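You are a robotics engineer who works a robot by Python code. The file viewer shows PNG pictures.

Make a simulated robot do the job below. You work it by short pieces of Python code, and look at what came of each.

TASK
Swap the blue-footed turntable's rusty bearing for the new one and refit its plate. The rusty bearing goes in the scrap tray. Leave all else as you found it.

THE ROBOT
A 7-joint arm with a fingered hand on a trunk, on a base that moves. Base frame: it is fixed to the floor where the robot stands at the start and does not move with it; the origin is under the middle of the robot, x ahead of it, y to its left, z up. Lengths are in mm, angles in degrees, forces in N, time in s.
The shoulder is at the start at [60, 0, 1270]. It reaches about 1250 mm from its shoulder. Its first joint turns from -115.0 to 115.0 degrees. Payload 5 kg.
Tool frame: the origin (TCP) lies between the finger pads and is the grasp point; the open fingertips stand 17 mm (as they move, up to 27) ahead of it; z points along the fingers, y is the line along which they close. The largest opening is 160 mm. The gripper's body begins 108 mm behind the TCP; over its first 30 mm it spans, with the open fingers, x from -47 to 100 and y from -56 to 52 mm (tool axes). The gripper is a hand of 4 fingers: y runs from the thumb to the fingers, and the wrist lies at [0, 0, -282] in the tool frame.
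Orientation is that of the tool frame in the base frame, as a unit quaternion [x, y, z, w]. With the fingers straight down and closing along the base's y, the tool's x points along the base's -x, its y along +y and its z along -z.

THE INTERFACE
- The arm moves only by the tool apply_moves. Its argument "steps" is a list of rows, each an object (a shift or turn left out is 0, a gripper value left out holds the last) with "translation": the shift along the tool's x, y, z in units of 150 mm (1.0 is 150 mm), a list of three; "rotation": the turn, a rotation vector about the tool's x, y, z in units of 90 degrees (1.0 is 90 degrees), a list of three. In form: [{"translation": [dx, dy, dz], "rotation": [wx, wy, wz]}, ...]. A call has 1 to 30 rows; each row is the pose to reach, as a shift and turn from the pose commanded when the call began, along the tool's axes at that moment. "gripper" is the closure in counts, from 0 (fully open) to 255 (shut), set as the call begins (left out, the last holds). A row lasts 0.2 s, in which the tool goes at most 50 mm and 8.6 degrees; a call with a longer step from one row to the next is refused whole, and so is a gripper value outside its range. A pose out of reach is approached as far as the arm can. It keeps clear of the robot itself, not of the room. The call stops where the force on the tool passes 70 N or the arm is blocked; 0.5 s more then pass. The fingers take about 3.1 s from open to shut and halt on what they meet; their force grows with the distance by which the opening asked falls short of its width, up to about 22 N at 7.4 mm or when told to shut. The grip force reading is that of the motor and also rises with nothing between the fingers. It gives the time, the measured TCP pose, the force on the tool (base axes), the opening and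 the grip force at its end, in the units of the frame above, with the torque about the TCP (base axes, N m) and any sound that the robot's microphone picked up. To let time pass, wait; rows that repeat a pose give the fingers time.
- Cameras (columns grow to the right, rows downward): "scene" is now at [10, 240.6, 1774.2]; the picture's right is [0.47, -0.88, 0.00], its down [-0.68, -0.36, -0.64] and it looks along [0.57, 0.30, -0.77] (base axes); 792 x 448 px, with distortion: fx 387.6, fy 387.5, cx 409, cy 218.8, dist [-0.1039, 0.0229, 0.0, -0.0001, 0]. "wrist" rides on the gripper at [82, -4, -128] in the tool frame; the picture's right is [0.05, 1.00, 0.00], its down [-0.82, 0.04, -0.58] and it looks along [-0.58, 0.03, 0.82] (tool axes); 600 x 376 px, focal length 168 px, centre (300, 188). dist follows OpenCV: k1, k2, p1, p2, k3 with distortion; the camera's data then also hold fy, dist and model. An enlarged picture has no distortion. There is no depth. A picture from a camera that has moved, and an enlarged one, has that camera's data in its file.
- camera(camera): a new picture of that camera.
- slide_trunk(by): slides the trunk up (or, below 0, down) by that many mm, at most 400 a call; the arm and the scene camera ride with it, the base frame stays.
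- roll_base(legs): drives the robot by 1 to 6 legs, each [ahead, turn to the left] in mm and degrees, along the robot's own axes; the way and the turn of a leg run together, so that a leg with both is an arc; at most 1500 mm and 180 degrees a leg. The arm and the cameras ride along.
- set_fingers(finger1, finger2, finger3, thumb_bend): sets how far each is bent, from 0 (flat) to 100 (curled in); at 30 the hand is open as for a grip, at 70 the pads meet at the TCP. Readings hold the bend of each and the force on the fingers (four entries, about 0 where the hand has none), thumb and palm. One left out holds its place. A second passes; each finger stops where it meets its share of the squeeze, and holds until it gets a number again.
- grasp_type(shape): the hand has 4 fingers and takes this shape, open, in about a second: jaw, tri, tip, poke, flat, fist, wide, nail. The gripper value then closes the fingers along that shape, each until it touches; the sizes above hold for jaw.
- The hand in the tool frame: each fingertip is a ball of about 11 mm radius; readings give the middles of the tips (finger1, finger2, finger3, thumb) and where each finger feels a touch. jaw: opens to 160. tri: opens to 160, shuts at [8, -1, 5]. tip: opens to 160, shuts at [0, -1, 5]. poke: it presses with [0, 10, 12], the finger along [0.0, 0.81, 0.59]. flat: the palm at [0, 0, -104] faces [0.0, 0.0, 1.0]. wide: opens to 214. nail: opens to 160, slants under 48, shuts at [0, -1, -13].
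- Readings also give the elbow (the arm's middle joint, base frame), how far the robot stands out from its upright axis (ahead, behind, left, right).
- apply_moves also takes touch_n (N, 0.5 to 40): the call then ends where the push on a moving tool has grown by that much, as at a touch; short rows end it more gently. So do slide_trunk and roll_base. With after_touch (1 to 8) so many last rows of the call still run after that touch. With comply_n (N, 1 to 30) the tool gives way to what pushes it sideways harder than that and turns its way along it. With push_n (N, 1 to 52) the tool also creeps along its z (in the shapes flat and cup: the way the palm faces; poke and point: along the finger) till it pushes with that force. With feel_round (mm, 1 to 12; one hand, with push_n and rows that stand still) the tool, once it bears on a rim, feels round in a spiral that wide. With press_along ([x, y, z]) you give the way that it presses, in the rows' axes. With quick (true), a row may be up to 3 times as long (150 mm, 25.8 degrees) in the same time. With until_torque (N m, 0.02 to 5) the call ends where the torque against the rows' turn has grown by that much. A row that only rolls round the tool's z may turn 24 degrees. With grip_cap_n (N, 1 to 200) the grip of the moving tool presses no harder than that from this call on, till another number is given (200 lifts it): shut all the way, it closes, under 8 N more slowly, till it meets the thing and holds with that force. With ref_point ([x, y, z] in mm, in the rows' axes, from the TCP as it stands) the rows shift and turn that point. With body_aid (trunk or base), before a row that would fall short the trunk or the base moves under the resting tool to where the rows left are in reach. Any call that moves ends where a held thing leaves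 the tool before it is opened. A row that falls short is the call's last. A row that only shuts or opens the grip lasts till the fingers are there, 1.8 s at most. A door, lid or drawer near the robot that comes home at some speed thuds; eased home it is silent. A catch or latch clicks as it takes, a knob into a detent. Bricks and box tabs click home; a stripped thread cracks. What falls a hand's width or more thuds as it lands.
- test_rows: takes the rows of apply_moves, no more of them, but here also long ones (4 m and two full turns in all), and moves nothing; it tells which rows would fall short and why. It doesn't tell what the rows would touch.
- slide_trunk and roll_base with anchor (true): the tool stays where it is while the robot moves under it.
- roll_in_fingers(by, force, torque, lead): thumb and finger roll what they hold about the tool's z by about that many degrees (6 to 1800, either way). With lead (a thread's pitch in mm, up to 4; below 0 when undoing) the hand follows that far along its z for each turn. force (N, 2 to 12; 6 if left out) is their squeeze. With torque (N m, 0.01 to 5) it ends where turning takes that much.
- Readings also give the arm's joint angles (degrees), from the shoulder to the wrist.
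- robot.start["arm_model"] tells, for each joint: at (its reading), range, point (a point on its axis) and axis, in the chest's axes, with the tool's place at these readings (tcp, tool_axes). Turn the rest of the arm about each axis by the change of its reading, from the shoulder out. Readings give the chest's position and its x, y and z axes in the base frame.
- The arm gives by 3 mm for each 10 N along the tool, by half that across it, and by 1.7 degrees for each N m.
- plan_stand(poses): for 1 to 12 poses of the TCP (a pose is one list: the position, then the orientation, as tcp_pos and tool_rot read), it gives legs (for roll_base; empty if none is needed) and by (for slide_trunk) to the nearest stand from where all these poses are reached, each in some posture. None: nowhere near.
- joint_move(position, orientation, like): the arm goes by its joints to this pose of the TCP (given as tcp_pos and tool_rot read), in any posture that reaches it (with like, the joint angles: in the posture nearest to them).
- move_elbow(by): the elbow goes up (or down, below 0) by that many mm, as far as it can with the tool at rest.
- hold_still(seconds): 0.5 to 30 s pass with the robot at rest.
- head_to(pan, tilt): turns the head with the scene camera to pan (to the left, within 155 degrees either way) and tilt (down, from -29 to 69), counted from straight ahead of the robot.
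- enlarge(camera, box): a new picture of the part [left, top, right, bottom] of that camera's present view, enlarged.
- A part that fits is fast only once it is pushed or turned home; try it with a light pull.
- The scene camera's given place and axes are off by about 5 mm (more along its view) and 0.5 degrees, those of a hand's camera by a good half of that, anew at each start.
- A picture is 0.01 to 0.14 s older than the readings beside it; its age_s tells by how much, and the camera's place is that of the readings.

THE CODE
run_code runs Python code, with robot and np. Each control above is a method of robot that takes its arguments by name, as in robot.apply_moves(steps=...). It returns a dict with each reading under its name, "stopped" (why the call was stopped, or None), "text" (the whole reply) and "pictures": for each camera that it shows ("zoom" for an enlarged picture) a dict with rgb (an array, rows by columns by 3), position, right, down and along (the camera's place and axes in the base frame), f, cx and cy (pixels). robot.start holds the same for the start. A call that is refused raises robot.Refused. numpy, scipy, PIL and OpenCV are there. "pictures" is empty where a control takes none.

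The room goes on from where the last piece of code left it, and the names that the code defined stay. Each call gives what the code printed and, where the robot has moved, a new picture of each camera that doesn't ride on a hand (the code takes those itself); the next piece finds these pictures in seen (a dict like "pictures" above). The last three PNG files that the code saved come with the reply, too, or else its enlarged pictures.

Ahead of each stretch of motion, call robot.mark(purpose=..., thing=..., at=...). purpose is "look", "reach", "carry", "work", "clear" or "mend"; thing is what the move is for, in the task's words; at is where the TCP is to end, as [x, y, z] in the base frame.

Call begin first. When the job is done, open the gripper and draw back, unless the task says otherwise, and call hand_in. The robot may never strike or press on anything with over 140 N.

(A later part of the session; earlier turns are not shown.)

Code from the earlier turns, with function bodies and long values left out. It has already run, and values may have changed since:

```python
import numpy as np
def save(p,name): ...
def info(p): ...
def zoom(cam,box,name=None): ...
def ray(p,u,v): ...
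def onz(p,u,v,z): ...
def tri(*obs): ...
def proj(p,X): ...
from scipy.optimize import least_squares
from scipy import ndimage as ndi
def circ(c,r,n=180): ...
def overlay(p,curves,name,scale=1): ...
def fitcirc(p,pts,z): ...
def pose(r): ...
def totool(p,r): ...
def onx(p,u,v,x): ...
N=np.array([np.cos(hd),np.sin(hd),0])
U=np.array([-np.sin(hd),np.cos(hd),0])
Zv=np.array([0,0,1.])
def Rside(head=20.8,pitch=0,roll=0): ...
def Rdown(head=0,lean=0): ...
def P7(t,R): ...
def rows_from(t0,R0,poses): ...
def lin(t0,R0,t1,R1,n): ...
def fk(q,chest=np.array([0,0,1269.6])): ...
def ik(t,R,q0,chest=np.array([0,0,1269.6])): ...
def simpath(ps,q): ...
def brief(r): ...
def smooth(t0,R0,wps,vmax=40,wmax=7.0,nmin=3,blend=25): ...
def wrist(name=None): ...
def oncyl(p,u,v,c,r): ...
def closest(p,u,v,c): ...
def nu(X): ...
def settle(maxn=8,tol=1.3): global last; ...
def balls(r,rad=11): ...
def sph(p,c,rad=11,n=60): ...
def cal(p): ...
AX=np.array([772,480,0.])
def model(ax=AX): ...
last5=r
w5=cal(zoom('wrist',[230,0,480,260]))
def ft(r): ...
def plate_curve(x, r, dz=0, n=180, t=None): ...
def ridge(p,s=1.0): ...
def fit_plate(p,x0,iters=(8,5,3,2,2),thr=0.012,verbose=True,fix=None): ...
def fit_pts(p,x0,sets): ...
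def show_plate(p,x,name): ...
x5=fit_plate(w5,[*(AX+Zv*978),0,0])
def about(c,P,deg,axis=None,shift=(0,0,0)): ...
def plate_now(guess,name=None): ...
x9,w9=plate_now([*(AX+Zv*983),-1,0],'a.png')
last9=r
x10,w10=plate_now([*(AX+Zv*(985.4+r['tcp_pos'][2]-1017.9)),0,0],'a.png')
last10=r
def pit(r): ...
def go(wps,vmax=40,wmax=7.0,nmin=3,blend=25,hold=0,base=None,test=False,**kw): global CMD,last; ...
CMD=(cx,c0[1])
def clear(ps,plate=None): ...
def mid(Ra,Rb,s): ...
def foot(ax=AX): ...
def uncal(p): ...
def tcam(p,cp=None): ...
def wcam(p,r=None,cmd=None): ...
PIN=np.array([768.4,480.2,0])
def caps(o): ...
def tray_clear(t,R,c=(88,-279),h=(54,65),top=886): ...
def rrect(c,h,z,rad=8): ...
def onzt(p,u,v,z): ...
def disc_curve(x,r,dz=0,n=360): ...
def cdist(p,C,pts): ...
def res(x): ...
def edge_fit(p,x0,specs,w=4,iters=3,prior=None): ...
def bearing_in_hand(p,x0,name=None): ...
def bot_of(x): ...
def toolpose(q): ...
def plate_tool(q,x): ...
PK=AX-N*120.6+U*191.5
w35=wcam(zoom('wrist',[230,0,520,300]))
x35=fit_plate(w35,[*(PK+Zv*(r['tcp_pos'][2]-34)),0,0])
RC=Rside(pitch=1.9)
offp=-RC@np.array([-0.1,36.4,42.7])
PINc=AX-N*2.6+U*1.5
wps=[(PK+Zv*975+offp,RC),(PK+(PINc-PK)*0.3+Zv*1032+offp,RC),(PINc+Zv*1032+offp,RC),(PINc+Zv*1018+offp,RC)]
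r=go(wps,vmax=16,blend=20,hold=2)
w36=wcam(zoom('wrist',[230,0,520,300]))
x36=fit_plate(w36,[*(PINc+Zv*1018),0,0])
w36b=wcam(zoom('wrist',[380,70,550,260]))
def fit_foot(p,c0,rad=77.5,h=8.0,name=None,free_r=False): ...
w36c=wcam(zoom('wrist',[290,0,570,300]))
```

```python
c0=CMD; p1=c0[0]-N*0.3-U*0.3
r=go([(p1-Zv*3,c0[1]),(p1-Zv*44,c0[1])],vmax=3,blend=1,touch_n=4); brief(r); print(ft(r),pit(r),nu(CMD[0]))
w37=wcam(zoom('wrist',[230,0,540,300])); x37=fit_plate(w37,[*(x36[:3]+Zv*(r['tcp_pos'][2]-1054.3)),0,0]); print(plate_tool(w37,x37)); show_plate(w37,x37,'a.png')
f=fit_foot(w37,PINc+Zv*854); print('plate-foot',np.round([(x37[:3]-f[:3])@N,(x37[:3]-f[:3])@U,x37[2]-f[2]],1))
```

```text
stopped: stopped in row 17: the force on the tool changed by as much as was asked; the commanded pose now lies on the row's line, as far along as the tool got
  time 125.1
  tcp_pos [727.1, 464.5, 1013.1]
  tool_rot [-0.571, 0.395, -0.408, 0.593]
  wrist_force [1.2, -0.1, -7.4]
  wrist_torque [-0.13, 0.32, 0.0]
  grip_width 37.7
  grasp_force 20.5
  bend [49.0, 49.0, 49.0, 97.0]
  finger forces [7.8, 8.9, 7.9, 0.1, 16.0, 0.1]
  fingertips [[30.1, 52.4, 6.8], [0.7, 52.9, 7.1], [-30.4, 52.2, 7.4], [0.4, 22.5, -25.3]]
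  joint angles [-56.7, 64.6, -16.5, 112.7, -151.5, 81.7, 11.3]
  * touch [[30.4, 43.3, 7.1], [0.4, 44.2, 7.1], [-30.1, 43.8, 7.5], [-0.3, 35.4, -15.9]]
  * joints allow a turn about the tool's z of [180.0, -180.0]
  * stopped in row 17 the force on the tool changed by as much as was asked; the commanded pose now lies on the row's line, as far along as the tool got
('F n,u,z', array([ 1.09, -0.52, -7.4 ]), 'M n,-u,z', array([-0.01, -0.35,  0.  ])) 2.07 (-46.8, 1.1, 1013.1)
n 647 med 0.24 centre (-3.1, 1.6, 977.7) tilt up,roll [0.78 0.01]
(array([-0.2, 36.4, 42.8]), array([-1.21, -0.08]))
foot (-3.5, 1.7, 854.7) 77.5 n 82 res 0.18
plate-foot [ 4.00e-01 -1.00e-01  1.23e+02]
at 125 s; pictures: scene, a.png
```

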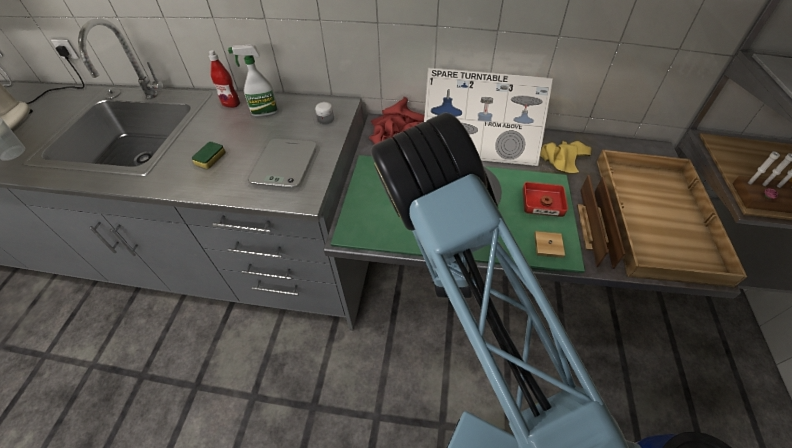

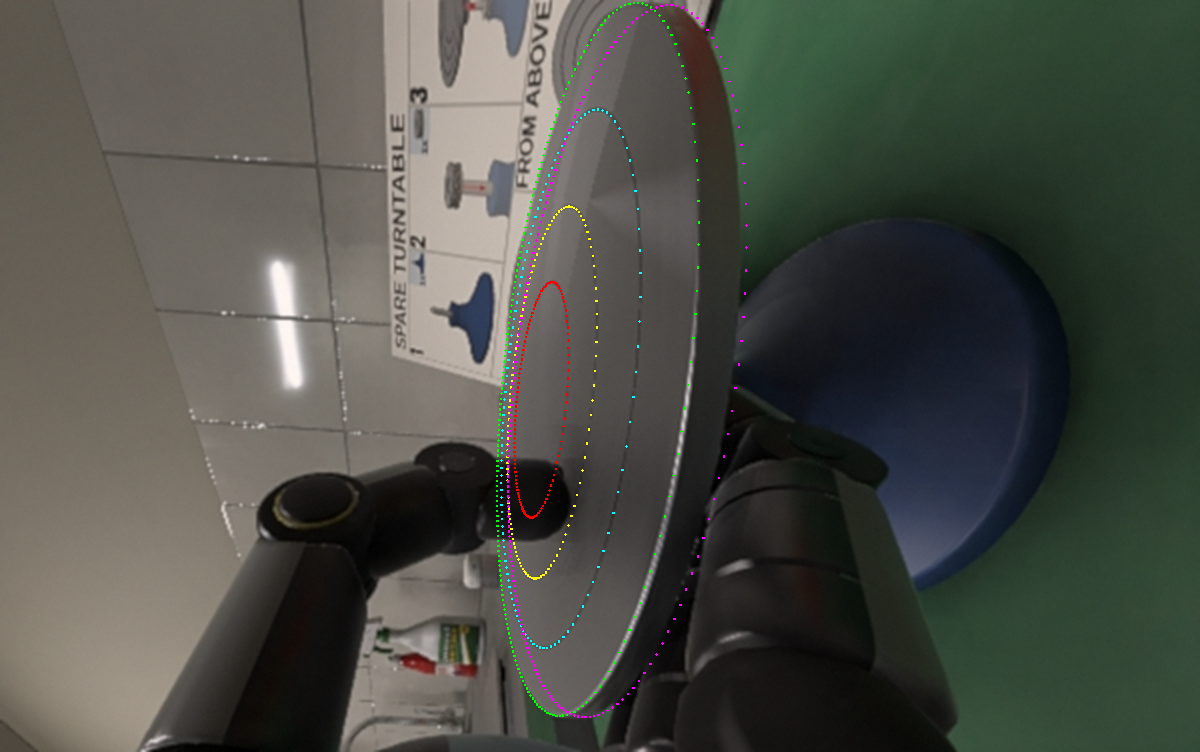

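```python
tg=CMD[0]+N*3.8; tg[2]=1004.0
RR=Rside(pitch=-4.2)
r=go([(tg,RR)],vmax=2.5,wmax=1.6,hold=2); print(ft(r),pit(r),r['tcp_pos'],r['finger forces'])
robot.mark(purpose='clear',thing='plate',at=[float(a) for a in PINc-N*230+Zv*1000])
r=robot.set_fingers(thumb_bend=68); last=r; brief(r); print(ft(r),pit(r))
w38=wcam(zoom('wrist',[230,0,540,300])); x38=fit_plate(w38,[*(PINc+Zv*977),0,0]); print(plate_tool(w38,x38)); show_plate(w38,x38,'a.png')
f=fit_foot(w38,PINc+Zv*854); print('plate-foot',np.round([(x38[:3]-f[:3])@N,(x38[:3]-f[:3])@U,x38[2]-f[2]],1)); print([nu(c) for c in balls(r)])
```

```text
('F n,u,z', array([-2.77,  0.5 ,  7.4 ]), 'M n,-u,z', array([0.05, 0.26, 0.  ])) -2.49 [730.8, 464.9, 1009.4] [4.8, 13.8, 4.6, 0.0, 31.8, 0.0]
stopped: None
  time 128.7
  tcp_pos [731.9, 467.5, 1003.4]
  tool_rot [0.603, -0.416, 0.386, -0.561]
  wrist_force [0.0, 0.3, 0.1]
  wrist_torque [-0.02, 0.01, 0.0]
  grip_width 63.8
  grasp_force 0.1
  bend [51.0, 51.0, 51.0, 68.0]
  finger forces [0.0, 0.0, 0.0, 0.1, 0.1, 0.0]
  fingertips [[29.6, 49.6, 6.7], [-0.2, 49.8, 6.1], [-30.7, 48.4, 6.8], [0.1, -23.4, 8.5]]
  joint angles [-56.0, 62.3, -16.2, 113.3, -153.6, 74.6, 10.4]
  * mean force [-0.79, -0.13, 0.69]
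('F n,u,z', array([-0.78,  0.16,  0.69]), 'M n,-u,z', array([-0.02, -0.02,  0.  ])) -4.18
n 703 med 0.0 centre (-2.2, 2.3, 977.1) tilt up,roll [-0.12 -0.02]
(array([-0.1, 23. , 41.8]), array([ 4.1 , -0.06]))
foot (-3.8, 2.4, 854.9) 77.5 n 81 res 0.21
plate-foot [ 1.500e+00 -1.000e-01  1.223e+02]
[(-38.8, -27.0, 953.4), (-39.5, 2.8, 953.3), (-38.7, 33.3, 954.7), (-31.7, 2.4, 1026.1)]
at 129 s; pictures: scene, a.png
```

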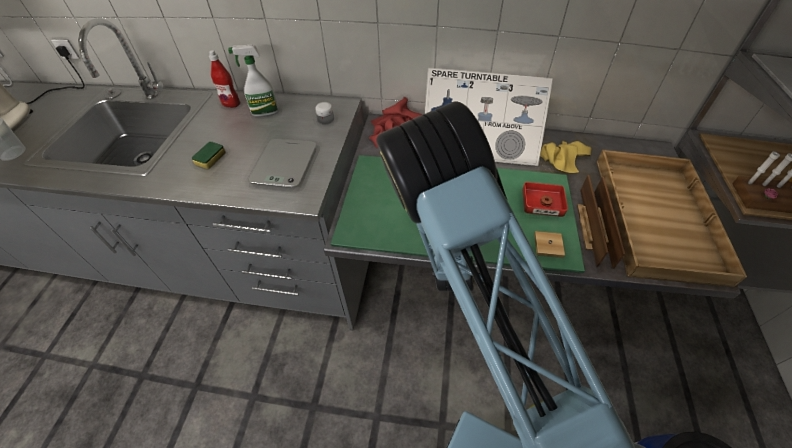

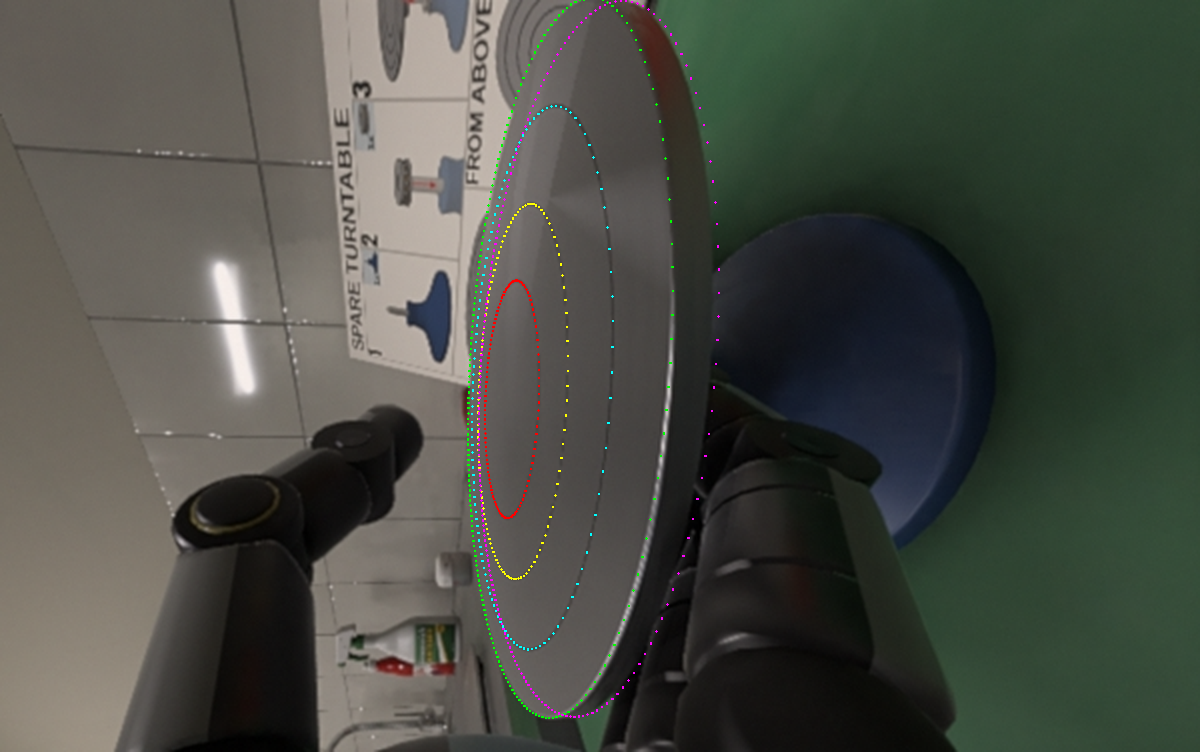

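```python
c0=CMD
r=go([(c0[0]-N*120-Zv*3,c0[1])],vmax=24); print(r['stopped'],r['finger forces'])
robot.mark(purpose='clear',thing='plate',at=[float(a) for a in c0[0]-N*235-Zv*30])
r=go([(c0[0]-N*235-Zv*30,c0[1])],vmax=18,gripper=0,hold=3); brief(r)
wf=wcam(zoom('wrist',[270,20,390,160],'a.png'))
wf2=wcam(zoom('wrist',[290,65,350,115],'b.png'))
sf=zoom('scene',[500,165,600,270],'c.png')
```

```text
None [0.1, 0.0, 0.1, 0.1, 0.1, 0.1]
stopped: None
  time 133.2
  tcp_pos [512.8, 383.0, 974.2]
  tool_rot [0.603, -0.415, 0.386, -0.561]
  wrist_force [-0.8, -0.2, 0.5]
  wrist_torque [0.02, -0.03, 0.02]
  grip_width 159.8
  grasp_force 0.1
  bend [1.0, 30.0, 3.0, 30.0]
  finger forces [0.0, 0.1, 0.0, 0.0, 0.0, 0.0]
  fingertips [[30.1, 125.0, -14.7], [0.1, 91.1, 6.8], [-30.3, 121.9, -11.9], [-0.8, -92.7, 3.7]]
  joint angles [-64.7, 65.8, -7.5, 136.5, -139.9, 98.4, 19.5]
  * mean force [-0.06, -0.3, 0.19]
  * joints allow a turn about the tool's z of [180.0, -150.0]
at 133 s; pictures: scene, a.png, b.png, c.png
```

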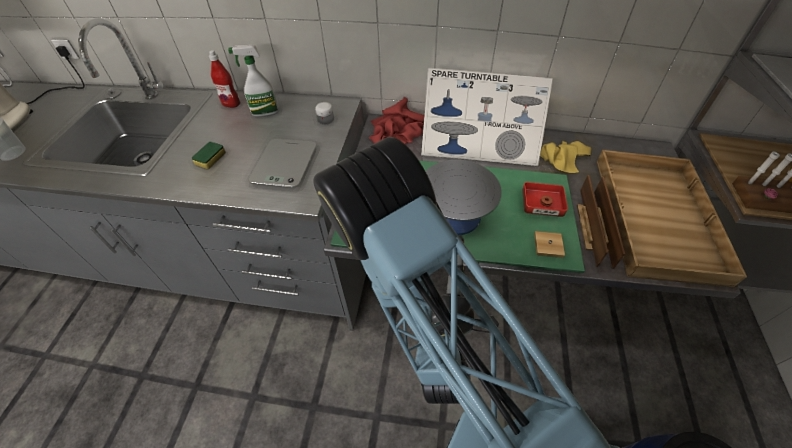

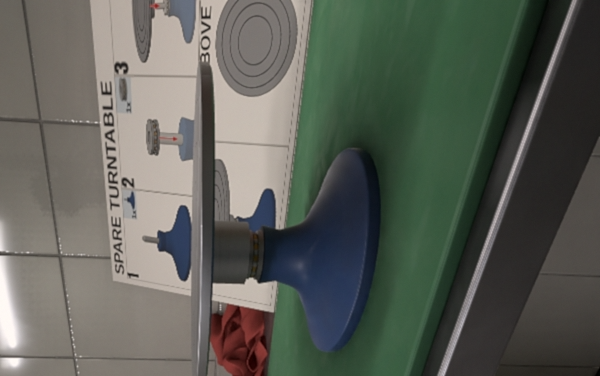

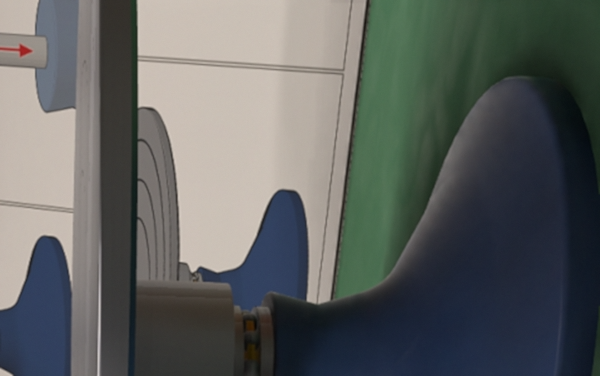

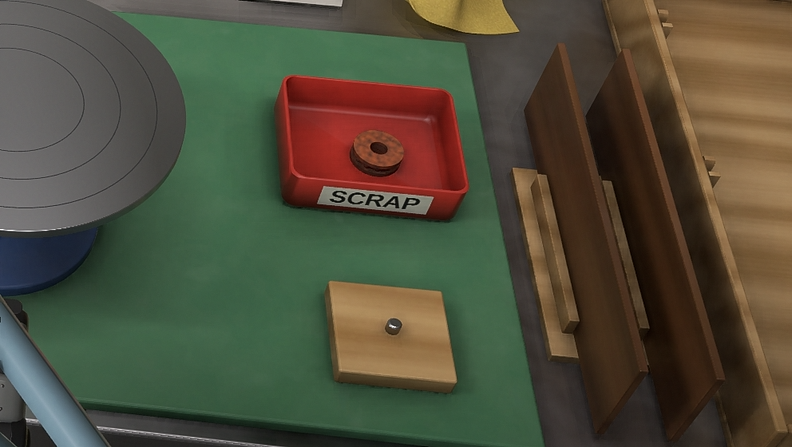

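Request:
hand_in()

```text
Handed in.
```

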